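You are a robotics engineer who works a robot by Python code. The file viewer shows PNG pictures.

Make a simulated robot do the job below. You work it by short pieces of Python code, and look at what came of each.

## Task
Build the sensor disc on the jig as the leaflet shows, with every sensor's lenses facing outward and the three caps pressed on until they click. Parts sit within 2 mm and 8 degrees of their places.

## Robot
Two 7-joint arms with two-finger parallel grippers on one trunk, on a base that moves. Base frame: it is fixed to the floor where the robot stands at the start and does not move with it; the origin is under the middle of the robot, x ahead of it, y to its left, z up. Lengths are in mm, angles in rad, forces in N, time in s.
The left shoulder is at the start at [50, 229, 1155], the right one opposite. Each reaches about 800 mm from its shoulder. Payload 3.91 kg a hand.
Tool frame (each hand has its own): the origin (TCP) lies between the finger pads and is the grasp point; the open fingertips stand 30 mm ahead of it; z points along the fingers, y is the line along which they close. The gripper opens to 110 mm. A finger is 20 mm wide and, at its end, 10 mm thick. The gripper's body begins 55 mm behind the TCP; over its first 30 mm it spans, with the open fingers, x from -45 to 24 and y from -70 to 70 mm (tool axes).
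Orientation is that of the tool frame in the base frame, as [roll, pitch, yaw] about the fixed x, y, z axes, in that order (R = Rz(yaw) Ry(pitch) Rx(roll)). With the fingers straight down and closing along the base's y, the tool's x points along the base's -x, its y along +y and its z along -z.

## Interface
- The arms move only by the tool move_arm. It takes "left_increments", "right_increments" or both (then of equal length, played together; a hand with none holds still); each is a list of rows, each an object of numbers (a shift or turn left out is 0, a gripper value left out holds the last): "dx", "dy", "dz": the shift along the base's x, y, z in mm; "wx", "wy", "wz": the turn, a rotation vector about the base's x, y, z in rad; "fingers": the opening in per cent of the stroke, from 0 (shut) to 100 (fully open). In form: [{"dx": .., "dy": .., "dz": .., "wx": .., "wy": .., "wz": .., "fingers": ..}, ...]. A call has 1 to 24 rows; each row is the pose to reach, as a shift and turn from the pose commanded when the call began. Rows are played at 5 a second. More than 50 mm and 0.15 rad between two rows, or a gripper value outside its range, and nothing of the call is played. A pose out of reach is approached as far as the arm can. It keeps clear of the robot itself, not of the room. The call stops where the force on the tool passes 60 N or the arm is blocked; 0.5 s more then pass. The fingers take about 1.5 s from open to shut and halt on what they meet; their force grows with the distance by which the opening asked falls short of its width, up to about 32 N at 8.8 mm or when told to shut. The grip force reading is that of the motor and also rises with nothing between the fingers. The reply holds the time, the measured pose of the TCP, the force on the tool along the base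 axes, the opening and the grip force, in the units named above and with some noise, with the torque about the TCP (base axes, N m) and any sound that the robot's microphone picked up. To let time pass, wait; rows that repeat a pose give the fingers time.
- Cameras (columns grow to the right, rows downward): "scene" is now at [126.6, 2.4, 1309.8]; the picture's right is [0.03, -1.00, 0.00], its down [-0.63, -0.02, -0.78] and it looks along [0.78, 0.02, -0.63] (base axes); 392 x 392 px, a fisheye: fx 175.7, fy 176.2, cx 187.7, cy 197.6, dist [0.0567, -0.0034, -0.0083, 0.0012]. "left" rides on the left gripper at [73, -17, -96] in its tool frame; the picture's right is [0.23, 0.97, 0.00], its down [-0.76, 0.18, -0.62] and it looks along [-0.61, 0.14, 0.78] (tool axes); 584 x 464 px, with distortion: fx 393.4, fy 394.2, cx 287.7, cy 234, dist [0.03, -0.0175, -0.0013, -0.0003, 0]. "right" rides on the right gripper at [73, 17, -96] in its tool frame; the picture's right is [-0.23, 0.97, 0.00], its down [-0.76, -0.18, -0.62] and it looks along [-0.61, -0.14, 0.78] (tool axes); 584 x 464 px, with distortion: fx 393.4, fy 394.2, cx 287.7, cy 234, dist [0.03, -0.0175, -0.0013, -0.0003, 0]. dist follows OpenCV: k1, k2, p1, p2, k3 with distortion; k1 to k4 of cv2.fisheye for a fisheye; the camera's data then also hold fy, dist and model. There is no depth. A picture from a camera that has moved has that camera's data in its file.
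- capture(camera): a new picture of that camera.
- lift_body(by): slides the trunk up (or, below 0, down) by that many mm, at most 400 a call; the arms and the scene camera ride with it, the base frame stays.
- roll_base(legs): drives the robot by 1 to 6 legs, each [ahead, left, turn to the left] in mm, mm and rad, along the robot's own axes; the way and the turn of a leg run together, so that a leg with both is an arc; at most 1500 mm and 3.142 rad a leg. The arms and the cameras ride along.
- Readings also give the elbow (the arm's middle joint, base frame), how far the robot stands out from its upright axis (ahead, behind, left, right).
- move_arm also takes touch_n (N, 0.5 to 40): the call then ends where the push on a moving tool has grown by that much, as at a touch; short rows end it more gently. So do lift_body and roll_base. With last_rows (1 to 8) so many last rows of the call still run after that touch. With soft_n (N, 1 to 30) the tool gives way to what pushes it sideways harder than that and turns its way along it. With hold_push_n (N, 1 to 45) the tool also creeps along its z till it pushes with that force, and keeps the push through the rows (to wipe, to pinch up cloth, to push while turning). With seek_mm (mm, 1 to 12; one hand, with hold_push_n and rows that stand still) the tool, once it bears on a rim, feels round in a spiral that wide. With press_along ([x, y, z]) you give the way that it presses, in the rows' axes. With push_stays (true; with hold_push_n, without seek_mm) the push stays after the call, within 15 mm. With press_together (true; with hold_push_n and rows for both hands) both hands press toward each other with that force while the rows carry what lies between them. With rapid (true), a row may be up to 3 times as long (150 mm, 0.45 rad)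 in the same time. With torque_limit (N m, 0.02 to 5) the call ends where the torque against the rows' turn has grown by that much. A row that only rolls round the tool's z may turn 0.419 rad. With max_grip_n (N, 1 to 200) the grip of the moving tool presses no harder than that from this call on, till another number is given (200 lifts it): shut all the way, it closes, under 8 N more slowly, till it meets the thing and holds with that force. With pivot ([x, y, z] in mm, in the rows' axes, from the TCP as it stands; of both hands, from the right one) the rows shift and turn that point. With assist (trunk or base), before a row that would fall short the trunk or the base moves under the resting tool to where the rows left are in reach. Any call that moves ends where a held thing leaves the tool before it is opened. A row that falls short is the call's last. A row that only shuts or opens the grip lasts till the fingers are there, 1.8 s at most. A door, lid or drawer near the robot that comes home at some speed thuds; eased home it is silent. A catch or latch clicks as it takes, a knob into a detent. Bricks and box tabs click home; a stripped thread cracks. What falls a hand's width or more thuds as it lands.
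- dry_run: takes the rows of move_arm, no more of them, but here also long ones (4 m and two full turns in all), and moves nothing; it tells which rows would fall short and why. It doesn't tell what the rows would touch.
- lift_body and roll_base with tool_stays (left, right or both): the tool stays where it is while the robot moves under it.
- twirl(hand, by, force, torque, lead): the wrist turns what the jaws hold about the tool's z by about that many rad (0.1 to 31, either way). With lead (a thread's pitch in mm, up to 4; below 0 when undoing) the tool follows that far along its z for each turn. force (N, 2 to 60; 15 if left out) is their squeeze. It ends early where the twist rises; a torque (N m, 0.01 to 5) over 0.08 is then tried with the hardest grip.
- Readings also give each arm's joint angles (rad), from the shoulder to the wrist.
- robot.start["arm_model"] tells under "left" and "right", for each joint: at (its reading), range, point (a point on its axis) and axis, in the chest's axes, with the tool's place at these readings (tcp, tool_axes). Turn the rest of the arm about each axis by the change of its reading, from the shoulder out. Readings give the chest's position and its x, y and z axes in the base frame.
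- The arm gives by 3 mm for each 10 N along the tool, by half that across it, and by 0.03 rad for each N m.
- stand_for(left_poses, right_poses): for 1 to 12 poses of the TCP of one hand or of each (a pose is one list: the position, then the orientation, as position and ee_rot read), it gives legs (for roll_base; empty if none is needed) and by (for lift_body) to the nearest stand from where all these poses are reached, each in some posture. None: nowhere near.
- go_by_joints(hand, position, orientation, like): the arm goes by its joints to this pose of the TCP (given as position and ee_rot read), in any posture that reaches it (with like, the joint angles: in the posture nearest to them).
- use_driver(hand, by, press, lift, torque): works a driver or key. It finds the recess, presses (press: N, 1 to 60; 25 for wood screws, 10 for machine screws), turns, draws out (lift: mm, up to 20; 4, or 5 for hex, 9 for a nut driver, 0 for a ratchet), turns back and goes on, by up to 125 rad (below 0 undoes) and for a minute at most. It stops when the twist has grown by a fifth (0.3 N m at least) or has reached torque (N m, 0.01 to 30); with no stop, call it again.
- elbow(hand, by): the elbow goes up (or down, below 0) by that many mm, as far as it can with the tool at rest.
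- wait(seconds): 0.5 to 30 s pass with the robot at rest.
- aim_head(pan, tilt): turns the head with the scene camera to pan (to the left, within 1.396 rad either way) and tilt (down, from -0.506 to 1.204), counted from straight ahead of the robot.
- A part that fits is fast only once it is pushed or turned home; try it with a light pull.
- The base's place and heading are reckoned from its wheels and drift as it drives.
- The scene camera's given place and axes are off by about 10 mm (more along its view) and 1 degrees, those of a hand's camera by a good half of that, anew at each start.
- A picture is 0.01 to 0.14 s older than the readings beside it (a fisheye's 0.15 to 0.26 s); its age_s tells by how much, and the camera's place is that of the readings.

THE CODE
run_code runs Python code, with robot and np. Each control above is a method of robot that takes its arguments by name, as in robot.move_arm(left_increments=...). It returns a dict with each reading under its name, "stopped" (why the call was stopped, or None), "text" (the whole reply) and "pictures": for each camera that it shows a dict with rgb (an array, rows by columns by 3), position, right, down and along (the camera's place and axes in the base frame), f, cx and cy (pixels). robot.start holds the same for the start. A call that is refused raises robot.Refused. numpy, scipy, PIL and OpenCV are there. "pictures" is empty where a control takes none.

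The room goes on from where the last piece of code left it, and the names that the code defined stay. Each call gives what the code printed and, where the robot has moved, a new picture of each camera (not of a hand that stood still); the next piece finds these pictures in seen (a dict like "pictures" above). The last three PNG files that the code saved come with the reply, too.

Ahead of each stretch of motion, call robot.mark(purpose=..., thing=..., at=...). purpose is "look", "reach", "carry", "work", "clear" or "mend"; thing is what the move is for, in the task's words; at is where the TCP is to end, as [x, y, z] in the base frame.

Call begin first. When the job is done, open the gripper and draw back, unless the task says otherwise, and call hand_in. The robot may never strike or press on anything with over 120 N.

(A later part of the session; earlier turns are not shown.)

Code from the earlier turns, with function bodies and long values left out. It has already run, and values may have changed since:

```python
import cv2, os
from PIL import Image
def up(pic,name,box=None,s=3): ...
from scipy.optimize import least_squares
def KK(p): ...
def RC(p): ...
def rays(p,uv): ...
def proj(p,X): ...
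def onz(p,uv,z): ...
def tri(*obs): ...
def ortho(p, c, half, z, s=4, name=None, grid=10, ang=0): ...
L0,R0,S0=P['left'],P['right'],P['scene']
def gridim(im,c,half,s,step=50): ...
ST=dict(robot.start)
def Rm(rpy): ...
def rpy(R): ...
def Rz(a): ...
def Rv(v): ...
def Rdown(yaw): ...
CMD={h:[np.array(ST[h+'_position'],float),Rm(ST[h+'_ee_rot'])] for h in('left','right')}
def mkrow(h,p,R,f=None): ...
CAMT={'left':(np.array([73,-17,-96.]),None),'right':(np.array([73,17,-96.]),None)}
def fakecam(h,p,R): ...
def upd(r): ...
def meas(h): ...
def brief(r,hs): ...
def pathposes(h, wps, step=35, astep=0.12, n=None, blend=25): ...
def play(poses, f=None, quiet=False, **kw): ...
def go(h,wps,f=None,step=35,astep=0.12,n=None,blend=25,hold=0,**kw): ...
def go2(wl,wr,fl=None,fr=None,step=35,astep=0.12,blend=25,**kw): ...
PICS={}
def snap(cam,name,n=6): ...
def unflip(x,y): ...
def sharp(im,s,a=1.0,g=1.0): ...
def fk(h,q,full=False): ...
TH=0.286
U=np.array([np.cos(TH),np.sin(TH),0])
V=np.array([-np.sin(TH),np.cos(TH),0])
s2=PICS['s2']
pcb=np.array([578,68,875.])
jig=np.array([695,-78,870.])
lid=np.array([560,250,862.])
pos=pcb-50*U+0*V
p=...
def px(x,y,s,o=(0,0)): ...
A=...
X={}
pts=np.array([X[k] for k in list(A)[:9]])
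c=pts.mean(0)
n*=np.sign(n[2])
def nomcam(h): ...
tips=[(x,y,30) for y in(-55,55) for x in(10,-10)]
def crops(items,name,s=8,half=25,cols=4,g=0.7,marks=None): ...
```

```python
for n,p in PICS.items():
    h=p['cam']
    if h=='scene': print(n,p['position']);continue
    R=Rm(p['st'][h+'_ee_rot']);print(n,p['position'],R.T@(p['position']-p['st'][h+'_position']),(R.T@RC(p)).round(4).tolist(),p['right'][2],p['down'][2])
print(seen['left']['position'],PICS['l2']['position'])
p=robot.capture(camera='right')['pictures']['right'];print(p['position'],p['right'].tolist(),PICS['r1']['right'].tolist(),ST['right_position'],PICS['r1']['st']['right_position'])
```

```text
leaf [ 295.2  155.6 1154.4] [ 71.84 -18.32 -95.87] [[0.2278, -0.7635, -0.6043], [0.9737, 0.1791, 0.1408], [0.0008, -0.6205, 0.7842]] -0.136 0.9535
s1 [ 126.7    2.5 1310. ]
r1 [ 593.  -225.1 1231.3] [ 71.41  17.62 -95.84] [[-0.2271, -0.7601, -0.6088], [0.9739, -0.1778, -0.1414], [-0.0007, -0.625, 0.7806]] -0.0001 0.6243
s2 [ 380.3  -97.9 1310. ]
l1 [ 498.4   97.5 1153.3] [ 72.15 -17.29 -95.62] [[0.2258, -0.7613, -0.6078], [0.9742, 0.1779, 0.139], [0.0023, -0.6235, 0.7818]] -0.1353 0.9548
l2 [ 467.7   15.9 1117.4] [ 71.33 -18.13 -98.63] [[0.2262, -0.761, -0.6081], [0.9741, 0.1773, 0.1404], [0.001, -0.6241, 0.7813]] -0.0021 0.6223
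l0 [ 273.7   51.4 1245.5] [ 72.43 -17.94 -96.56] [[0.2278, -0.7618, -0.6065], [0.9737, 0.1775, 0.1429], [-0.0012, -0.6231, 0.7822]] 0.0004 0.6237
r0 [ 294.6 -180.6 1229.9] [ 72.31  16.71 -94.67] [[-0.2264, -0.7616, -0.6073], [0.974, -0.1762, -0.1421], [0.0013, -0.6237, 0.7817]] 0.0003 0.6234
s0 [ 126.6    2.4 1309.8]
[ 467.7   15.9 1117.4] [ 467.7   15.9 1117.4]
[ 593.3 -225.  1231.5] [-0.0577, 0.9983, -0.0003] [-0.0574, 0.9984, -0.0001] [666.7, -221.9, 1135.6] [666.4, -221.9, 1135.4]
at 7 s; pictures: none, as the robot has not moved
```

```python
from scipy import ndimage as ndi
def blob(p,uv,rad,mode='dark',s=4):
    p=PICS[p] if isinstance(p,str) else p
    h=int(rad*1.9+3);x0,y0=int(round(uv[0]))-h,int(round(uv[1]))-h
    im=cv2.copyMakeBorder(p['rgb'],100,100,100,100,cv2.BORDER_REPLICATE)[y0+100:y0+101+2*h,x0+100:x0+101+2*h].astype(np.float32)
    im=cv2.resize(im,None,fx=s,fy=s,interpolation=cv2.INTER_CUBIC)
    g={'dark':lambda a:-a.mean(2),'light':lambda a:a[...,2],'ng':lambda a:(a[...,0]-a[...,1])/(a.mean(2)+30),'dg':lambda a:-a[...,1],'db':lambda a:-a[...,2]}[mode](im)
    yy,xx=np.mgrid[:g.shape[0],:g.shape[1]];xx=(xx+.5)/s-.5+x0;yy=(yy+.5)/s-.5+y0
    c=np.array(uv,float)
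    for it in range(3):
        d=np.hypot(xx-c[0],yy-c[1]);fi=np.median(g[d<rad*0.7]);bg=np.median(g[(d>rad*1.3)&(d<rad*1.8)])
        m=ndi.binary_fill_holes((g>(fi+bg)/2)&(d<rad*1.6));lab,n=ndi.label(m)
        if n==0: return c
        k=np.argmax([np.sum((lab==i+1)&(d<rad)) for i in range(n)])+1;m=lab==k;c=np.array([xx[m].mean(),yy[m].mean()])
    return c
OBS={}
def ob(pt,pic,uv,rad=None,mode='dark',sig=None):
    if rad: uv=blob(pic,uv,rad,mode)
    OBS[(pt,pic)]=(np.array(uv,float),sig or (0.3 if rad else 0.7))
for k,(a,b) in A.items():
    a=px(*a,4,(70,190));b=px(*b,2.5)
    if k[0]=='h': ob(k,'l0',a,2.7,'dg');ob(k,'l2',b,4.5,'dg')
    elif k[0]=='c' and len(k)==2: ob(k,'l0',a,2.7,'dg');ob(k,'l2',b,5,'dg')
    elif k[0]=='b': ob(k,'l0',a,3.3);ob(k,'l2',b,6.5)
    elif k!='rail2B' and k!='rail2F': ob(k,'l0',a);ob(k,'l2',b)
ob('h3','l0',px(708,295,4,(70,190)),sig=.4);ob('h3','l2',px(543,906,7,(190,70)),sig=.4)
ob('bBR','l0',(92.5,311),3);ob('bBL','r0',(503.5,298.5),3.2);ob('bBR','r0',(400,330),3);ob('bFR','r0',(363,265.5),3.5)
ob('bBR','r1',px(963,364,2.5),5);ob('bBL','r1',px(1346,291,2.5),5.5)
for k,uv in dict(bBL=(787,384),bBR=(1040,383),bFL=(784,617),bFR=(1080,610)).items(): ob(k,'s2',px(*uv,6,(60,170)),1.6)
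for k,uv in dict(bBL=(735,307),bBR=(972,265),bFL=(818,475),bFR=(1081,423)).items(): ob(k,'s1',px(*uv,8,(100,150)),sig=.4)
for k,uv in dict(cap1=(412,275),cap2=(367,366),cap3=(118,419),leaf=(325,358)).items(): ob(k,'s2',px(*uv,6,(60,170)))
for k,uv in dict(cap1=(1240,1075),cap2=(1196,1209),cap3=(660,1113),leaf=(1088,1156)).items(): ob(k,'leaf',unflip(*uv))
ob('post','l0',(116,292),10,'light',0.8);ob('post','r0',(443,302),sig=.7);ob('post','l0',px(186,408,4,(70,190)));ob('post','r1',px(1195,162,2.5));ob('post','s2',px(930,455,6,(60,170)))
ob('pinB','l0',px(201,499,4,(70,190)));ob('pinB','r0',px(904,647,2));ob('pinB','r1',px(1203,266,2.5))
ob('pinL','r0',px(929,593,2));ob('pinL','r1',px(1304,108,2.5));ob('pinL','l0',px(236,411,4,(70,190)))
ob('pinR','r0',px(845,618,2));ob('pinR','r1',px(1131,147,2.5));ob('pinR','l0',px(81,414,4,(70,190)))
def showobs(keys,name,half=12,s=7,cols=9):
    crops([(k[1],OBS[k][0]) for k in keys],name,s,half,cols,marks=[OBS[k][0] for k in keys])
ks=list(OBS);print(list(enumerate(ks)));showobs(ks,'a.png')
```

```text
[(0, ('h1', 'l0')), (1, ('h1', 'l2')), (2, ('h2', 'l0')), (3, ('h2', 'l2')), (4, ('h3', 'l0')), (5, ('h3', 'l2')), (6, ('c1', 'l0')), (7, ('c1', 'l2')), (8, ('c2', 'l0')), (9, ('c2', 'l2')), (10, ('c3', 'l0')), (11, ('c3', 'l2')), (12, ('c4', 'l0')), (13, ('c4', 'l2')), (14, ('c5', 'l0')), (15, ('c5', 'l2')), (16, ('c6', 'l0')), (17, ('c6', 'l2')), (18, ('bFL', 'l0')), (19, ('bFL', 'l2')), (20, ('bBL', 'l0')), (21, ('bBL', 'l2')), (22, ('cap1', 'l0')), (23, ('cap1', 'l2')), (24, ('cap2', 'l0')), (25, ('cap2', 'l2')), (26, ('spot', 'l0')), (27, ('spot', 'l2')), (28, ('leaf', 'l0')), (29, ('leaf', 'l2')), (30, ('railF', 'l0')), (31, ('railF', 'l2')), (32, ('railB', 'l0')), (33, ('railB', 'l2')), (34, ('bBR', 'l0')), (35, ('bBL', 'r0')),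 (36, ('bBR', 'r0')), (37, ('bFR', 'r0')), (38, ('bBR', 'r1')), (39, ('bBL', 'r1')), (40, ('bBL', 's2')), (41, ('bBR', 's2')), (42, ('bFL', 's2')), (43, ('bFR', 's2')), (44, ('bBL', 's1')), (45, ('bBR', 's1')), (46, ('bFL', 's1')), (47, ('bFR', 's1')), (48, ('cap1', 's2')), (49, ('cap2', 's2')), (50, ('cap3', 's2')), (51, ('leaf', 's2')), (52, ('cap1', 'leaf')), (53, ('cap2', 'leaf')), (54, ('cap3', 'leaf')), (55, ('leaf', 'leaf')), (56, ('post', 'l0')), (57, ('post', 'r0')), (58, ('post', 'r1')), (59, ('post', 's2')), (60, ('pinB', 'l0')), (61, ('pinB', 'r0')), (62, ('pinB', 'r1')), (63, ('pinL', 'r0')), (64, ('pinL', 'r1')), (65, ('pinL', 'l0')), (66, ('pinR', 'r0')), (67, ('pinR', 'r1')), (68, ('pinR', 'l0'))]
at 7 s; pictures: a.png
```

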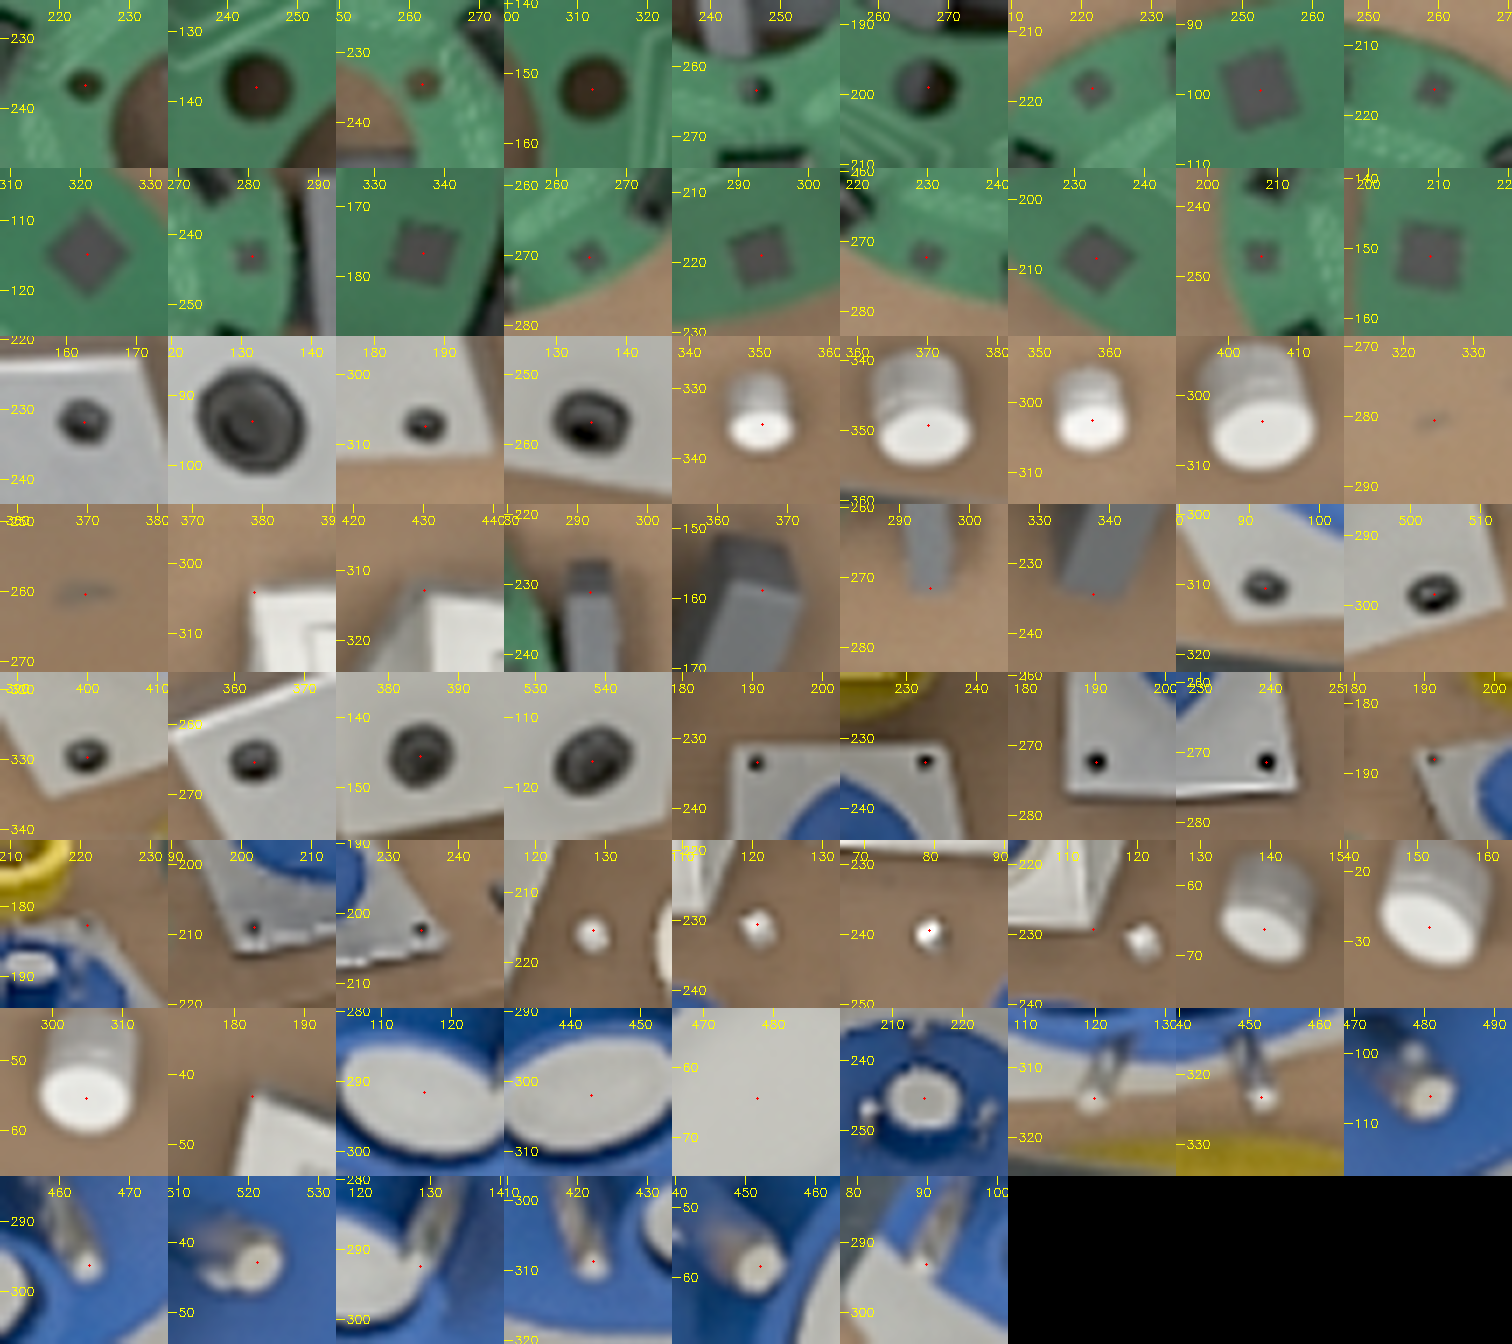

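```python
for k,d in {('cap1','l2'):(-.3,1.3),('cap2','l2'):(0,1.6),('cap1','l0'):(-.2,.6),('cap2','l0'):(0,.7),('cap1','leaf'):(0,.5),('cap2','leaf'):(0,.5),('pinR','r0'):(0,.5)}.items(): OBS[k]=(OBS[k][0]+d,0.5)
def orth(M): u,s,vt=np.linalg.svd(M);return u@vt
NOM={'left':(np.array([72.7,-17,-96.]),orth(np.array([[0.227,-0.7615,-0.607],[0.974,0.1775,0.1415],[0,-0.6235,0.7818]]))),
     'right':(np.array([72.7,17,-96.]),orth(np.array([[-0.227,-0.7615,-0.607],[0.974,-0.1775,-0.1415],[0,-0.6235,0.7818]])))}
TIPS=[('left',1,-55,(145,127)),('left',-1,-55,(145.3,177.3)),('left',1,55,(461.7,193.3)),('left',-1,55,(437.8,234)),
      ('right',1,-55,(122.3,188.5)),('right',-1,-55,(145.5,231.3)),('right',1,55,(453,124.5)),('right',-1,55,(450.5,180.5))]
GB=[('left',-1,blob('l2',(178,389),15)),('left',1,blob('l2',(535,435),13)),('right',-1,blob('r1',(38,442),15)),('right',1,blob('r1',(437,405),19))];print(GB)
PRE={'l0','r0','s0','s1','leaf'}
LEVEL=[(['bFL','bFR','bBL','bBR'],0.15),(['cap1','cap2','cap3'],0.2),(['pinB','pinL','pinR'],0.2),(['railF','railB'],0.3)]
CAL={'left':np.zeros(6),'right':np.zeros(6),'scene':np.zeros(6),'base':np.zeros(3),'tool':np.array([10,30,0,20,20,-55.])}
PT={};DP={}
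def he(h,c=None):
    c=CAL[h] if c is None else c
    return NOM[h][0]+NOM[h][1]@c[:3],NOM[h][1]@Rv(c[3:]/1000)
def mkcam(p,pos,M):
    q=dict(p);q['position']=pos;q['right'],q['down'],q['along']=M.T;return q
def toolcam(h,p=None,c=None): return mkcam(p or L0,*he(h,c))
def cam(name,C=None,dp=None):
    C=C or CAL;p=PICS[name];h=p['cam'];dp=DP.get(name,np.zeros(6)) if dp is None else dp
    if h=='scene':
        M=RC(p);pos=p['position']+M@C[h][:3]+dp[:3];M=Rv(dp[3:]/1000)@M@Rv(C[h][3:]/1000)
    else:
        R=Rv(dp[3:]/1000)@Rm(p['st'][h+'_ee_rot']);t=np.array(p['st'][h+'_position'])+dp[:3];a,B=he(h,C[h]);pos=t+R@a;M=R@B
    if name in PRE:
        Q=Rz(C['base'][2]/1000);pos=Q@pos+[C['base'][0],C['base'][1],0];M=Q@M
    return mkcam(p,pos,M)
from scipy.sparse import lil_matrix
def BA(verbose=True,sp=0.5,sr=1.5,skip=()):
    obs={k:v for k,v in OBS.items() if k[1] not in skip}
    cnt={}
    for a,b in obs: cnt.setdefault(a,[]).append(b)
    pts=[a for a in cnt if len(cnt[a])>1];pics=sorted({b for a,b in obs if a in pts})
    for a in pts:
        if a not in PT: PT[a]=tri(*[(cam(b),obs[(a,b)][0]) for b in cnt[a]])[0]
    ck=list(CAL);x0=np.concatenate([CAL[k] for k in ck]+[DP.get(b,np.zeros(6)) for b in pics]+[PT[a] for a in pts])
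    byp={b:[a for a in pts if (a,b) in obs] for b in pics}
    uvs={b:np.array([obs[(a,b)][0] for a in byp[b]]) for b in pics};sg={b:np.array([obs[(a,b)][1] for a in byp[b]])[:,None] for b in pics}
    def un(x):
        i=0;C={};D={};Q={}
        for k in ck: C[k]=x[i:i+len(CAL[k])];i+=len(CAL[k])
        for b in pics: D[b]=x[i:i+6];i+=6
        for a in pts: Q[a]=x[i:i+3];i+=3
        return C,D,Q
    cache={}
    def res(x):
        C,D,Q=un(x);r=[]
        for b in pics:
            Xs=np.array([Q[a] for a in byp[b]]);key=(b,Xs.tobytes(),D[b].tobytes(),C[PICS[b]['cam']].tobytes(),C['base'].tobytes())
            if key not in cache:
                e=((proj(cam(b,C,D[b]),Xs)-uvs[b])/sg[b]).ravel();cache[key]=np.sign(e)*np.sqrt(8*(np.sqrt(1+e*e/4)-1))
            r.append(cache[key]);r.append(D[b]/[sp,sp,sp,sr,sr,sr])
        T=C['tool'];tc={h:toolcam(h,None,C[h]) for h in('left','right')}
        for h,sx,y,uv in TIPS: r.append((proj(tc[h],[(sx*T[0],y+np.sign(y)*T[2],T[1])])[0]-uv)/0.6)
        for h,sy,uv in GB: r.append((proj(tc[h],[(T[3],sy*T[4],T[5])])[0]-uv)/1.5)
        r.append((T[:3]-[10,30,0])/[0.5,0.5,0.3])
        for h in('left','right'): r.append(C[h]/[5,5,9,10,10,10])
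        r.append(C['scene']/[10,10,16,17,17,17]);r.append(C['base']/[6,6,10])
        for g,s in LEVEL:
            z=np.array([Q[a][2] for a in g if a in Q])
            if len(z)>1: r.append((z-z.mean())/s)
        return np.concatenate(r)
    sol=least_squares(res,x0,method='lm',max_nfev=len(x0)*25,xtol=1e-6,ftol=1e-6);C,D,Q=un(sol.x);CAL.update(C);DP.update(D);PT.update(Q)
    sd=un(np.sqrt(np.diag(np.linalg.pinv(sol.jac.T@sol.jac))))
    print('chi2',2*sol.cost,'dof',len(sol.fun)-len(x0))
    for k in C: print(k,C[k],'+-',sd[0][k])
    if verbose:
        for b in pics:
            e=proj(cam(b),[Q[a] for a in byp[b]])-uvs[b];print(b,D[b],'rms %.2f'%np.sqrt((e**2).mean()),[(a,x.round(1).tolist()) for a,x in zip(byp[b],e) if np.abs(x).max()>1.2])
        for a in pts: print(a,Q[a],'+-',sd[2][a])
BA()
```

```text
[('left', -1, array([178.13, 390.04])), ('left', 1, array([533.4 , 434.07])), ('right', -1, array([ 37.67, 442.36])), ('right', 1, array([437.29, 405.06]))]
chi2 40.35836146502564 dof 99
left [-5.33 -3.45  4.94 -3.4  -6.22 -0.37] +- [0.36 0.58 0.78 3.45 2.26 1.46]
right [  2.64  -2.2   10.17   6.36  -6.39 -21.56] +- [0.33 0.57 0.76 3.42 2.12 1.52]
scene [-0.28 -1.72 -4.41 -7.19 -5.05 15.62] +- [3.47 4.05 2.12 6.58 5.4  4.05]
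base [-8.44  4.49 -2.32] +- [1.43 1.55 2.26]
tool [  9.63  29.75   0.29  22.21  25.38 -63.18] +- [0.09 0.49 0.27 0.6  0.33 0.76]
l0 [ 0.05  0.33  0.09  0.34 -0.18  0.59] rms 0.19 []
l2 [-0.06 -0.16  0.17  0.19 -0.37 -0.03] rms 0.09 []
leaf [-0.14 -0.2  -0.26 -0.45  1.06 -0.62] rms 0.13 []
r0 [ 0.05 -0.03 -0.03 -0.21 -0.1  -0.24] rms 0.23 []
r1 [ 0.13  0.05  0.03  0.34 -0.33 -0.27] rms 0.16 []
s1 [-0.02 -0.08 -0.02 -0.32  0.23 -0.31] rms 0.12 []
s2 [-0.    0.08  0.03  0.46 -0.04  0.27] rms 0.18 []
h1 [583.58  40.9  864.  ] +- [1.25 0.78 2.34]
h2 [571.04  86.34 862.15] +- [1.13 0.99 2.16]
h3 [615.91  75.01 869.46] +- [1.73 1.02 2.62]
c1 [559.34  34.91 859.54] +- [1.07 0.75 2.27]
c2 [547.11  78.67 858.07] +- [0.99 0.94 2.13]
c3 [578.25 111.38 863.3 ] +- [1.16 1.12 2.1 ]
c4 [621.05  99.74 871.4 ] +- [1.52 1.11 2.23]
c5 [633.1   56.19 873.11] +- [1.76 0.89 2.5 ]
c6 [602.71  23.83 866.5 ] +- [1.46 0.72 2.49]
bFL [589.17 -31.29 868.44] +- [0.91 0.61 1.92]
bBL [720.07   6.9  868.47] +- [1.54 0.77 1.91]
cap1 [733.83 255.03 864.55] +- [2.26 2.05 1.95]
cap2 [661.09 241.26 864.56] +- [1.7  1.8  1.94]
spot [638.38 186.5  854.12] +- [2.39 2.17 3.18]
leaf [662.04 274.55 858.82] +- [1.99 2.14 2.18]
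railF [555.92 120.66 864.78] +- [1.25 1.32 2.48]
railB [621.06 140.13 864.81] +- [1.81 1.55 2.49]
bBR [ 758.35 -124.61  868.42] +- [1.66 0.61 1.92]
bFR [ 626.46 -162.52  868.44] +- [1.23 0.68 1.92]
cap3 [567.93 367.88 864.54] +- [1.67 2.56 1.95]
post [672.84 -77.8  900.32] +- [1.3  0.7  1.86]
pinB [699.5  -70.01 912.89] +- [1.35 0.71 1.68]
pinL [653.69 -58.35 912.92] +- [1.17 0.69 1.68]
pinR [ 666.95 -103.82  912.9 ] +- [1.19 0.62 1.68]
at 7 s; pictures: none, as the robot has not moved
```

```python
def circ(r,z=0,n=120,a0=0,a1=2*np.pi):
    a=np.linspace(a0,a1,n,endpoint=False);return np.c_[r*np.cos(a),r*np.sin(a),np.full(n,z)]
def pol(r,deg,z=0): return np.array([r*np.cos(np.radians(deg)),r*np.sin(np.radians(deg)),z])
pins=np.array([PT[k] for k in('pinB','pinL','pinR')]);jc=pins.mean(0);print(jc,np.linalg.norm(pins-jc,axis=1),np.degrees(np.arctan2((pins-jc)[:,1],(pins-jc)[:,0])))
RH=27.5
PA={'h3':0,'h2':120,'h1':240,'c4':30,'c3':90,'c2':150,'c1':210,'c6':270,'c5':330}
def pcbres(x):
    R=Rv(x[3:6])@Rz(TH);r=[]
    for b in('l0','l2'):
        M=np.array([pol(x[7] if k[0]=='h' else x[6],a,0 if k[0]=='h' else x[8]) for k,a in PA.items()])@R.T+x[:3]
        r.append((proj(cam(b),M)-[OBS[(k,b)][0] for k in PA]).ravel())
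    return np.concatenate(r)
s=least_squares(pcbres,[590,67,865,0,-.17,0,45,27.5,0]);print(s.x.round(3).tolist(),np.abs(s.fun).max());PCBp=s.x[:3];PCBR=Rv(s.x[3:6])@Rz(TH);print((Rz(-TH)@PCBR).round(3).tolist())
def onplane(p,uv,c,n):
    d=rays(p,uv);t=((c-p['position'])@n)/(d@n);return p['position']+d*t[:,None]
def samp(img,uv): return ndi.map_coordinates(img,[uv[...,1],uv[...,0]],order=1,mode='nearest')
def radedge(p,img,c,R,r0,r1,sign,angs,z=0):
    rr=np.arange(r0,r1,0.05);out=[]
    for a in angs:
        uv=proj(p,np.array([pol(r,a,z) for r in rr])@R.T+c);g=sign*ndi.gaussian_filter1d(samp(img,uv),8,order=1);i=np.argmax(g);out.append((rr[i],g[i]*20,*uv[i]))
    return np.array(out)
p=cam('l2');im=p['rgb'].astype(float);G=im[...,1]-im[...,0]
print(radedge(p,G,PCBp,PCBR,50.5,58,-1,range(0,360,15))[:,0]);print(radedge(p,G,PCBp,PCBR,18,24,1,range(0,360,15))[:,0])
def planeview(p,c,R,half,s,z=0):
    a=np.arange(-half,half,1/s)[::-1]+0.5/s;A_,B_=np.meshgrid(a,a,indexing='ij')
    uv=proj(p,np.stack([A_,B_,np.full(A_.shape,z)],-1).reshape(-1,3)@R.T+c).reshape(*A_.shape,2).astype(np.float32)
    return cv2.remap(sharp(p['rgb'],1,0.5,0.75),uv[...,0],uv[...,1],cv2.INTER_CUBIC)
def ticks(im,half,s,step=10):
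    im=im.copy();n=int(half//step)
    for i in range(-n,n+1):
        q=int(round((half-i*step)*s-.5));cv2.putText(im,str(i*step),(q-8,12),0,0.4,(255,255,0),1);cv2.putText(im,str(i*step),(2,q+4),0,0.4,(255,255,0),1)
        for j in range(-n,n+1): cv2.circle(im,(q,int(round((half-j*step)*s-.5))),1,(255,255,0),-1)
    return im
Image.fromarray(np.hstack([ticks(planeview(cam(b),PCBp,PCBR,80,5),80,5) for b in('l2','l0')])).save('a.png')
Image.fromarray(np.hstack([ticks(planeview(cam(b),[jc[0],jc[1],875],Rz(TH),80,5),80,5) for b in('r1','r0')])).save('b.png')
```

```text
[673.38 -77.39 912.9 ] [27.15 27.39 27.2 ] [  15.79  135.96 -103.68]
[590.391, 67.457, 864.876, 0.015, -0.16, -0.008, 45.358, 27.231, 0.446] 0.27539502914561353
[[0.987, 0.01, -0.157], [-0.006, 1.0, 0.031], [0.158, -0.03, 0.987]]
[52.85 52.1  52.4  52.3  52.7  52.6  52.45 52.5  52.35 52.25 52.35 52.45 52.5  52.45 52.45 52.45 52.45 52.3  52.3  52.25 52.3  52.15 52.3  52.15]
[20.95 20.8  20.95 20.85 21.05 21.05 21.15 21.25 21.25 21.4  21.3  21.25 21.3  21.2  21.35 21.25 21.15 21.2  21.2  21.25 21.15 20.95 20.6  21.15]
at 7 s; pictures: a.png, b.png
```

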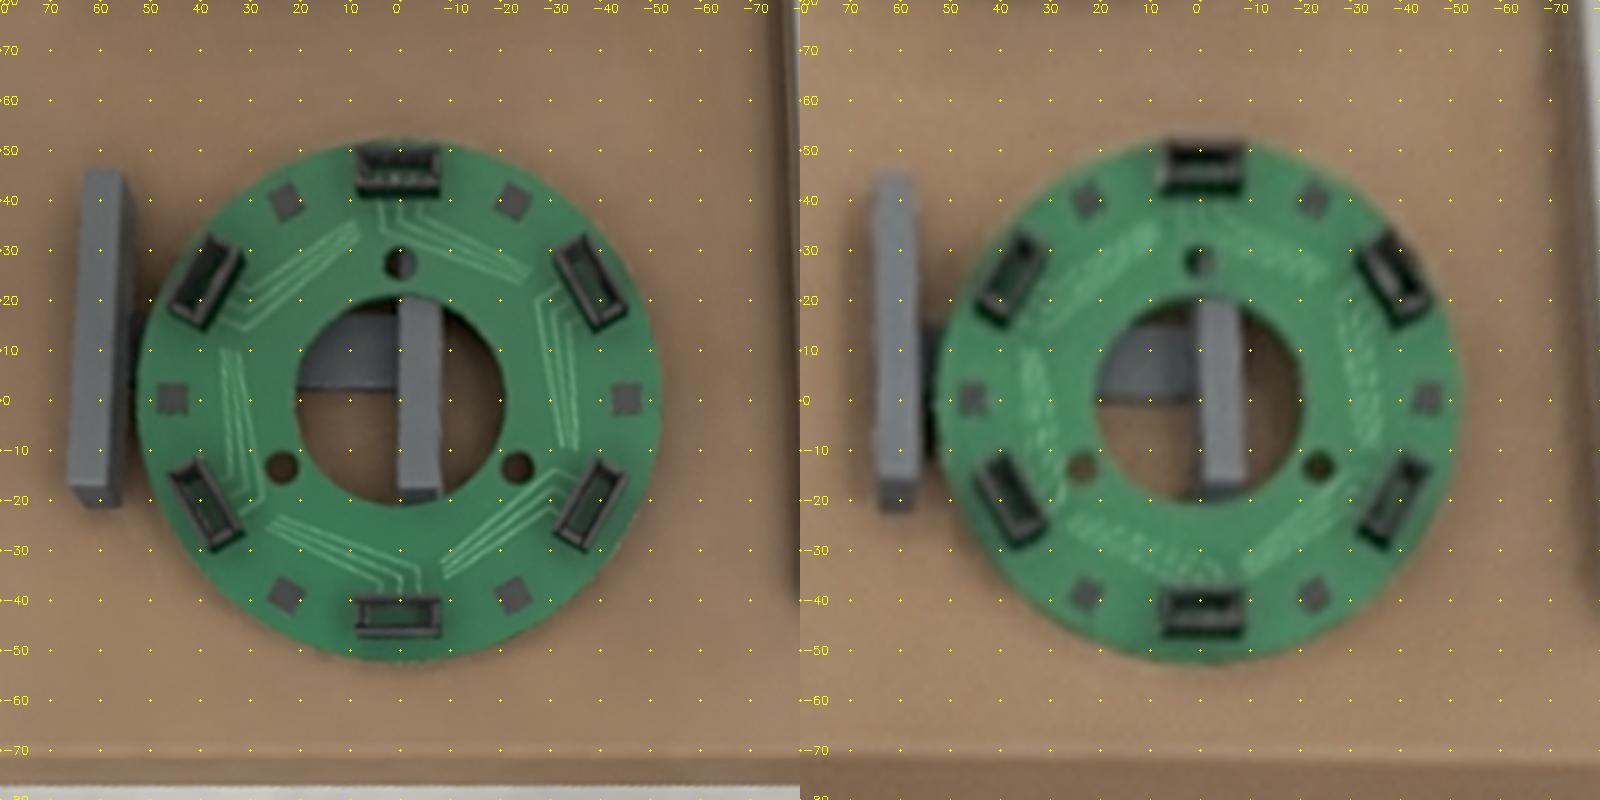

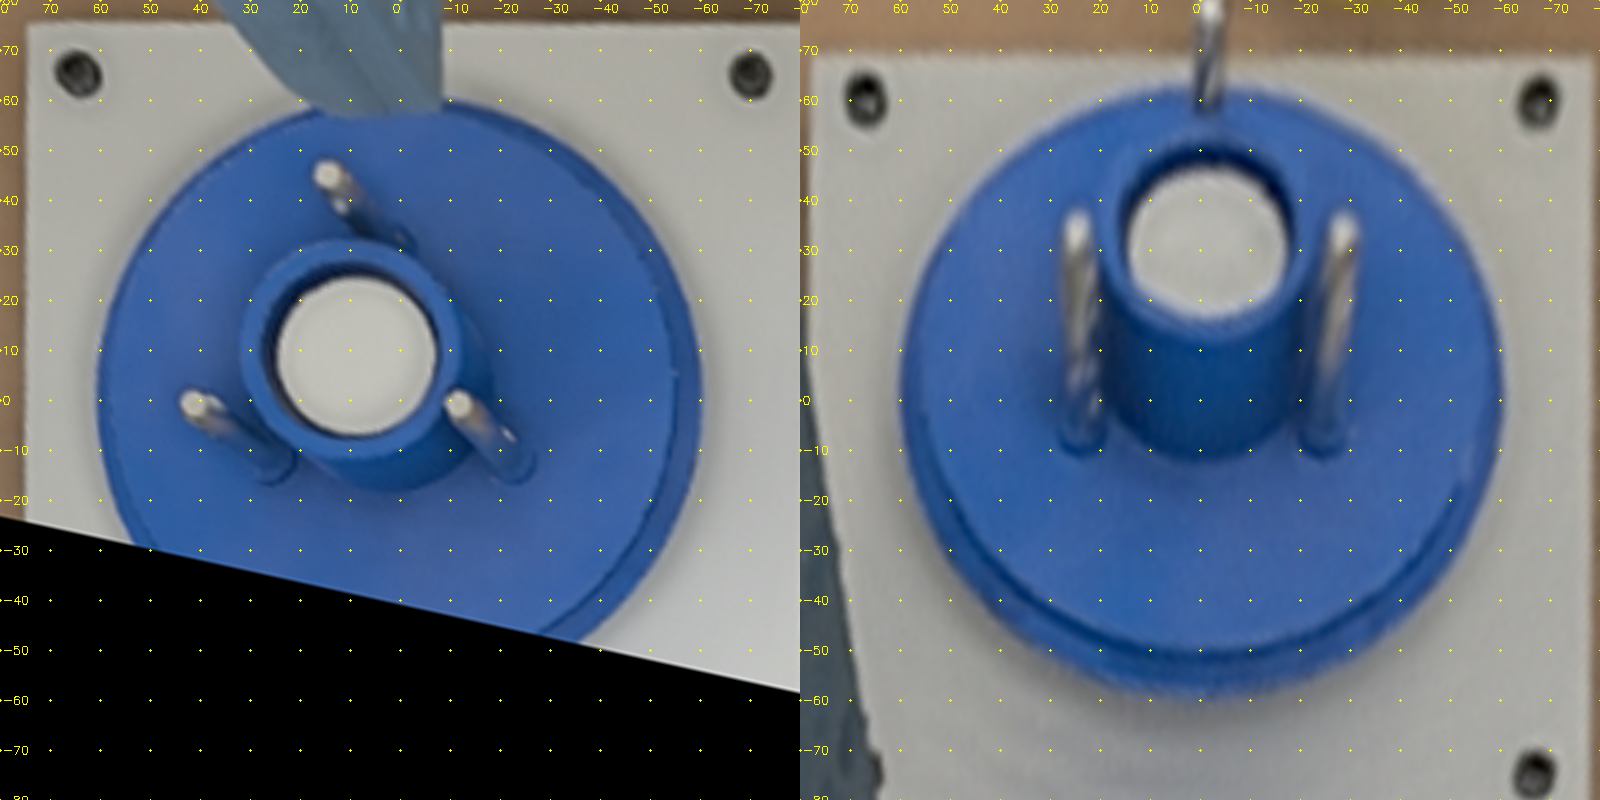

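```python
def pcbgrasp(hgt):
    return PCBp+PCBR[:,2]*(30+hgt),PCBR@Rdown(np.radians(-45))
g0,Rg=pcbgrasp(-4.2);g1,_=pcbgrasp(22)
print(g0,robot.dry_run(left_increments=[mkrow('left',g1,Rg),mkrow('left',g0,Rg)])['text'])
robot.mark(purpose='reach',thing='green circuit board',at=g0.round(1).tolist())
r=go('left',[(g1,Rg)])
p=snap('left','l3')
up(sharp(p['rgb'],1,0.8,0.8),'a.png',None,2.5)
def auto(pic,keys,show='b.png',half=20,s=5,cols=8):
    c=cam(pic);done=[]
    for k in keys:
        uv=proj(c,PT[k])[0];d=(PT[k]-c['position'])@c['along']
        if not(8<uv[0]<576 and 8<uv[1]<400): continue
        rad,mode={'h':(3.2,'ng'),'c':(3.3,'ng'),'b':(4.6,'dark')}[k[0].lower()] if not k.startswith(('cap','pin','post')) else (0,None)
        ob(k,pic,uv,rad*393/d if rad else None,mode);done.append((k,pic))
    print([(k[0],OBS[k][0].round(1).tolist(),(OBS[k][0]-proj(c,PT[k[0]])[0]).round(1).tolist()) for k in done])
    if show: showobs(done,show,half,s,cols)
auto('l3',list(PA)+['bFL','bBL','bFR','bBR'])
```

```text
[586.27  67.08 890.34] every row is in reach
t=9.6 stopped=None
 left pos [581.3, 65.8, 917.1] rot [3.05, 0.133, 2.623] F [-0.9, -0.9, -0.1] T [-0.01, 0.0, 0.01] w 109.8 gf 0.0 cmd [582.1  66.7 916.2] 
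 left joints allow a turn about the tool's z of: [3.84, -2.269]
[('h3', [338.0, 208.0], [-0.2, 4.7]), ('h2', [343.6, 99.6], [0.7, 4.3]), ('h1', [237.9, 162.5], [-0.1, 4.1]), ('c4', [399.4, 206.3], [2.1, 5.5]), ('c3', [417.2, 99.9], [2.0, 5.4]), ('c2', [304.8, 34.1], [-0.4, 3.9]), ('c1', [196.7, 108.6], [-1.8, 5.0]), ('c6', [216.3, 211.4], [-1.2, 5.6]), ('c5', [307.5, 248.8], [0.7, 5.1]), ('bFL', [75.7, 208.9], [-10.4, -8.6]), ('bBL', [265.5, 346.6], [-0.6, 9.1]), ('bBR', [115.7, 395.4], [-5.7, 4.4])]
at 10 s; pictures: scene, left, a.png, b.png
```

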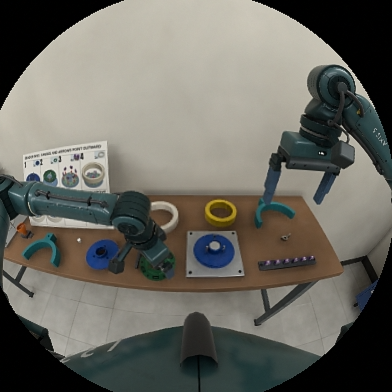

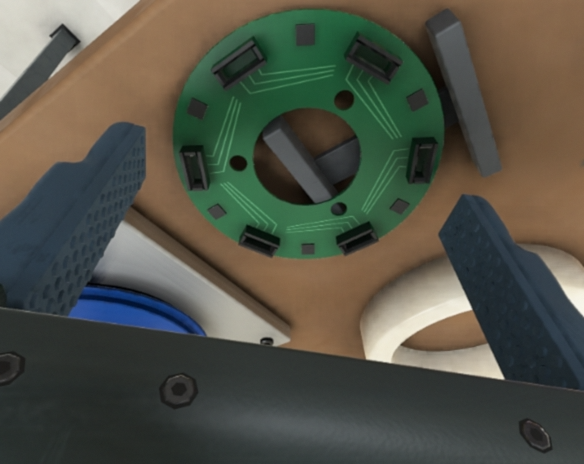

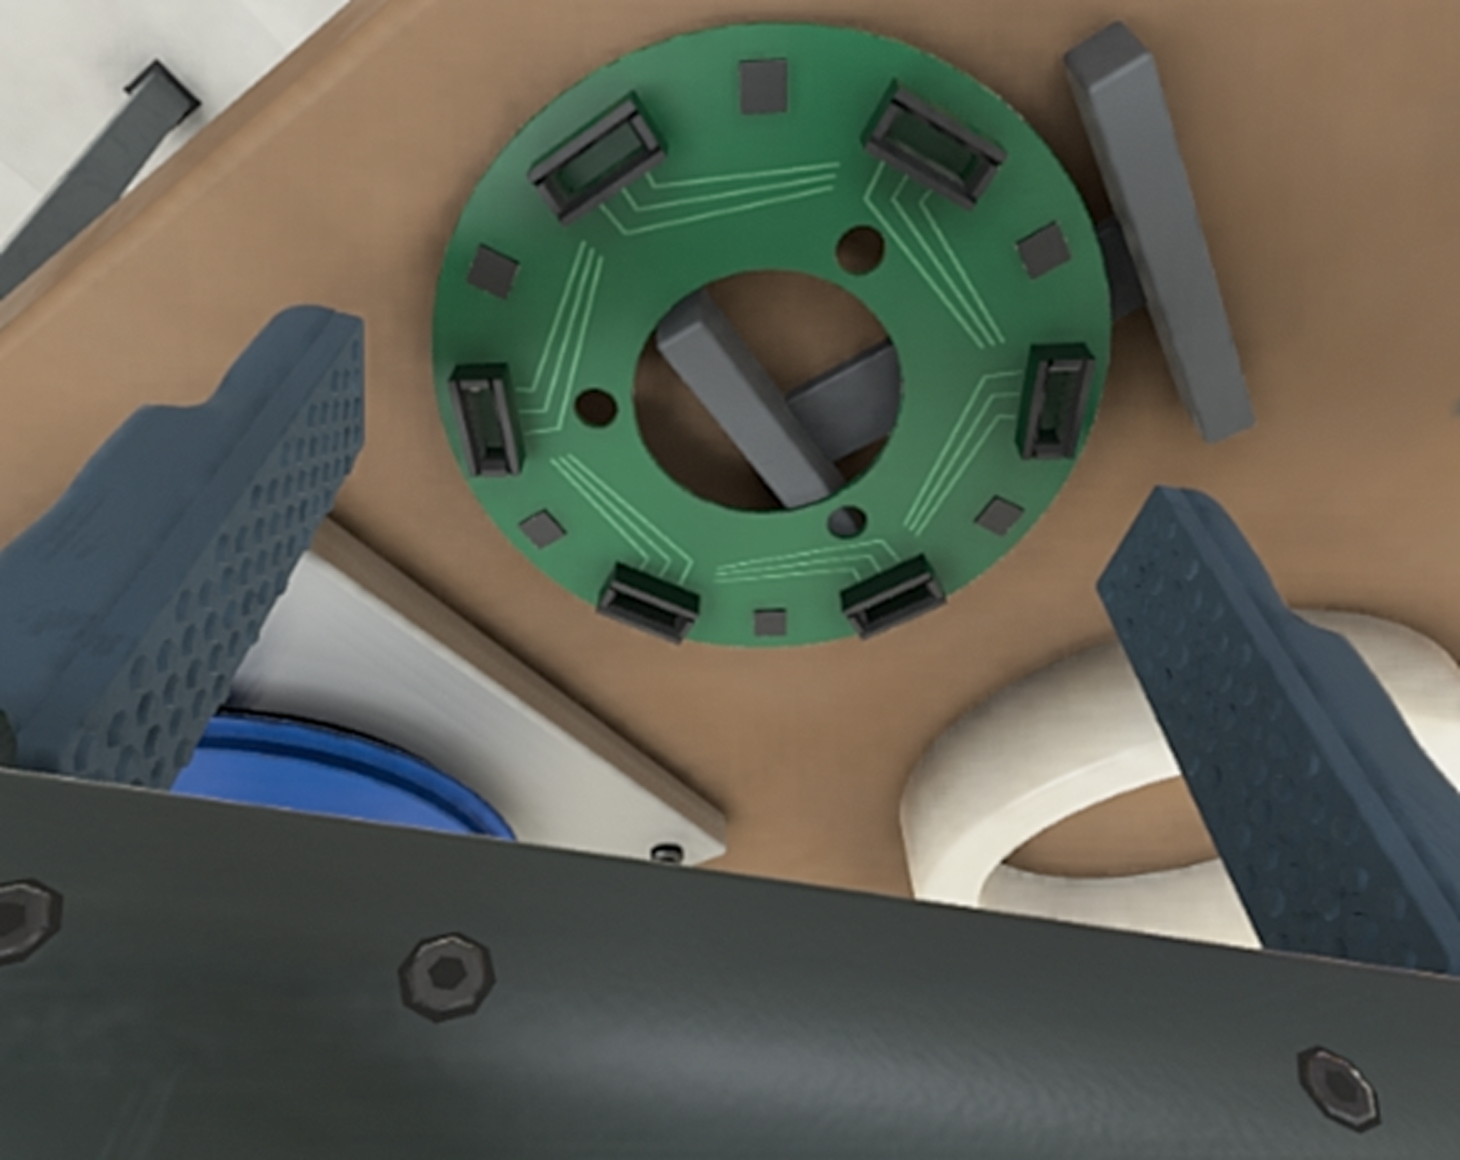

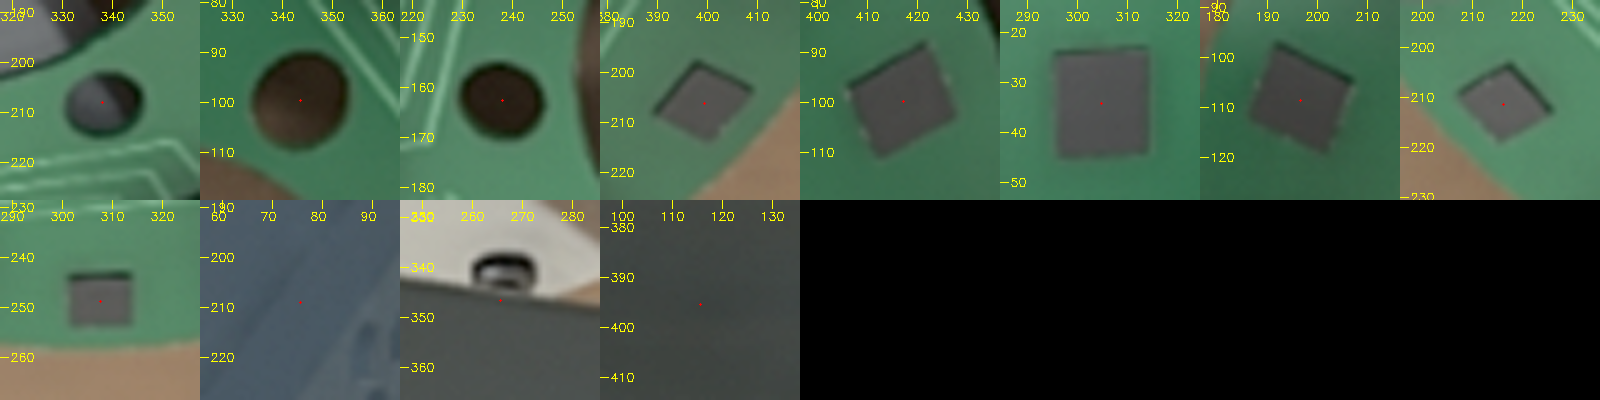

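```python
for k in('bFL','bBR'): OBS.pop((k,'l3'))
ob('bBL','l3',(266.3,341.7),sig=.6);ob('railF','l3',px(1120,70,2.5),sig=1);ob('railB','l3',px(1230,433,2.5),sig=1)
BA()
def pcbres(x,pics=('l0','l2','l3')):
    R=Rv(x[3:6])@Rz(TH);r=[]
    for b in pics:
        M=np.array([pol(x[7] if k[0]=='h' else x[6],a,0 if k[0]=='h' else x[8]) for k,a in PA.items()])@R.T+x[:3]
        r.append((proj(cam(b),M)-[OBS[(k,b)][0] for k in PA]).ravel())
    return np.concatenate(r)
s=least_squares(pcbres,[590,67,865,0,-.17,0,45,27.5,0]);print(s.x.round(3).tolist(),np.abs(s.fun).max());PCBp=s.x[:3];PCBR=Rv(s.x[3:6])@Rz(TH);PM=s.x[6:];print((Rz(-TH)@PCBR).round(3).tolist())
p=cam('l3');im=p['rgb'].astype(float);G=im[...,1]-im[...,0]
print(radedge(p,G,PCBp,PCBR,50,55,-1,range(0,360,15))[:,0]);print(radedge(p,G,PCBp,PCBR,18,23,1,range(0,360,15))[:,0])
def toolpose(name):
    p=PICS[name];h=p['cam'];dp=DP.get(name,np.zeros(6));return np.array(p['st'][h+'_position'])+dp[:3],Rv(dp[3:]/1000)@Rm(p['st'][h+'_ee_rot'])
t,R=toolpose('l3');print('pcb in tool',R.T@(PCBp-t),(R.T@PCBR).round(3).tolist())
```

```text
chi2 60.128979792201264 dof 123
left [-4.93 -3.75  4.81 -5.78 -8.63 -1.22] +- [0.3  0.5  0.71 2.67 1.82 1.41]
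right [  2.2   -2.4   10.03   4.64  -3.45 -21.01] +- [0.28 0.5  0.7  2.76 1.78 1.47]
scene [-1.55 -2.67 -4.6  -6.83 -3.27 15.13] +- [3.42 4.01 2.06 6.54 5.3  4.01]
base [-7.26  4.5  -2.57] +- [1.03 1.45 2.15]
tool [  9.65  29.73   0.31  22.98  25.09 -63.48] +- [0.09 0.49 0.25 0.51 0.3  0.66]
l0 [ 0.05  0.44 -0.01  1.16  0.31  0.95] rms 0.21 []
l2 [-0.11 -0.03  0.99  0.44 -1.21 -0.14] rms 0.20 []
l3 [ 0.08 -0.37 -0.82 -0.36  0.35 -0.06] rms 0.17 []
leaf [-0.11 -0.3  -0.26 -0.69  0.97 -0.86] rms 0.14 []
r0 [ 0.04 -0.05 -0.06 -0.35 -0.01 -0.26] rms 0.22 []
r1 [ 0.08  0.29  0.15  1.02 -0.17 -0.06] rms 0.16 []
s1 [-0.03 -0.06 -0.03 -0.25  0.31 -0.26] rms 0.12 []
s2 [ 0.01  0.07  0.04  0.42 -0.14  0.21] rms 0.16 []
h1 [583.27  40.73 866.62] +- [0.71 0.4  1.1 ]
h2 [570.6   85.74 865.22] +- [0.77 0.44 1.25]
h3 [614.79  74.24 872.8 ] +- [0.96 0.43 1.19]
c1 [558.69  34.67 863.54] +- [0.64 0.4  1.1 ]
c2 [546.63  77.97 861.68] +- [0.66 0.42 1.24]
c3 [577.8  110.51 866.86] +- [0.87 0.54 1.34]
c4 [620.33  99.2  874.78] +- [0.97 0.49 1.16]
c5 [632.36  55.91 876.24] +- [0.88 0.42 1.07]
c6 [601.49  23.71 870.7 ] +- [0.73 0.4  1.06]
bFL [588.64 -30.97 871.46] +- [0.64 0.43 1.12]
bBL [719.21   6.77 871.48] +- [0.98 0.47 1.11]
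cap1 [733.12 253.6  867.34] +- [1.93 1.41 1.57]
cap2 [660.58 239.9  867.34] +- [1.48 1.21 1.56]
spot [637.76 185.21 857.23] +- [2.22 1.77 2.86]
leaf [661.65 273.03 861.54] +- [1.79 1.55 1.86]
railF [555.52 120.05 868.15] +- [0.95 0.72 1.76]
railB [620.44 138.77 868.22] +- [1.53 0.91 1.76]
bBR [ 757.34 -124.11  871.45] +- [1.07 0.54 1.12]
bFR [ 625.81 -161.92  871.46] +- [0.97 0.63 1.12]
cap3 [568.01 365.79 867.33] +- [1.59 1.9  1.58]
post [672.41 -77.61 902.79] +- [0.95 0.6  1.29]
pinB [698.95 -69.84 915.29] +- [0.97 0.6  1.08]
pinL [653.33 -58.29 915.31] +- [0.86 0.57 1.07]
pinR [ 666.55 -103.55  915.28] +- [0.87 0.54 1.07]
[589.658, 66.952, 868.143, 0.015, -0.163, -0.009, 45.006, 26.952, 0.987] 0.36009285208950814
[[0.987, 0.011, -0.16], [-0.006, 0.999, 0.032], [0.16, -0.031, 0.987]]
[52.9  52.05 52.   52.05 52.   52.   52.15 52.   52.   51.95 51.95 51.95 51.95 51.95 51.95 51.85 51.95 51.95 52.   51.95 52.6  51.95 52.   51.95]
[20.9  20.7  20.75 20.95 21.   21.15 21.1  21.15 21.2  21.2  21.15 21.1  21.15 21.1  21.1  21.1  21.1  21.2  21.05 21.05 21.   20.85 20.8  21.15]
pcb in tool [-0.01  0.98 48.86] [[-0.704, 0.71, 0.002], [0.71, 0.704, -0.002], [-0.003, 0.0, -1.0]]
at 10 s; pictures: none, as the robot has not moved
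```

```python
t,R=toolpose('l3')
d=R@np.array([0,0.8,48.86-29.73+3.6])
r=go('left',[(CMD['left'][0]+d,None)],step=6,touch_n=4)
p=snap('left','l4')
up(sharp(p['rgb'],1,0.8,0.8),'a.png',(90,30,520,330),3.5)
auto('l4',list(PA))
def pcbtool(pic,keys=None):
    keys=keys or [k for k in PA if (k,pic) in OBS];h=PICS[pic]['cam'];tc=toolcam(h)
    M=np.array([pol(27 if k[0]=='h' else 45,PA[k],0 if k[0]=='h' else 0.9) for k in keys]);uv=np.array([OBS[(k,pic)][0] for k in keys])
    ok,rv,tv=cv2.solvePnP(M,uv,KK(tc),np.array(tc['dist'],float),flags=cv2.SOLVEPNP_SQPNP);rv,tv=cv2.solvePnPRefineLM(M,uv,KK(tc),np.array(tc['dist'],float),rv,tv)
    R=RC(tc)@Rv(rv.ravel());t=tc['position']+RC(tc)@tv.ravel();print('pnp rms',np.sqrt(((proj(tc,M@R.T+t)-uv)**2).mean()).round(2),'t',t,'n',R[:,2].round(3).tolist(),'yaw',np.degrees(np.arctan2(R[1,0],R[0,0])).round(2));return t,R
pcbtool('l4')
```

```text
t=11.5 stopped=stopped in row 6 (left hand): the force on the tool changed by as much as was asked; the commanded pose now lies on the row's line, as far along as the tool got
 left pos [585.3, 66.6, 896.2] rot [3.052, 0.133, 2.627] F [-0.6, 1.3, 0.9] T [-0.05, 0.02, 0.0] w 109.7 gf 0.0 cmd [585.3  66.6 896.2] 
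 left joints allow a turn about the tool's z of: [3.84, -2.269] | stopped in row 6 (left hand): the force on the tool changed by as much as was asked; the commanded pose now lies on the row's line, as far along as the tool got
[('h3', [336.6, 238.7], [-3.6, 0.7]), ('h2', [343.0, 123.7], [-4.5, 1.1]), ('h1', [224.7, 190.6], [-4.2, 1.0]), ('c4', [404.6, 237.7], [-3.3, 1.2]), ('c3', [426.3, 124.9], [-4.2, 1.8]), ('c2', [298.6, 51.9], [-5.2, 1.6]), ('c1', [177.2, 133.5], [-4.3, 1.8]), ('c6', [202.1, 242.4], [-3.4, 1.4]), ('c5', [303.3, 281.1], [-2.9, 1.1])]
pnp rms 0.29 t [-0.43 -1.36 27.9 ] n [0.0, -0.003, -1.0] yaw 134.9
at 12 s; pictures: scene, left, a.png, b.png
```

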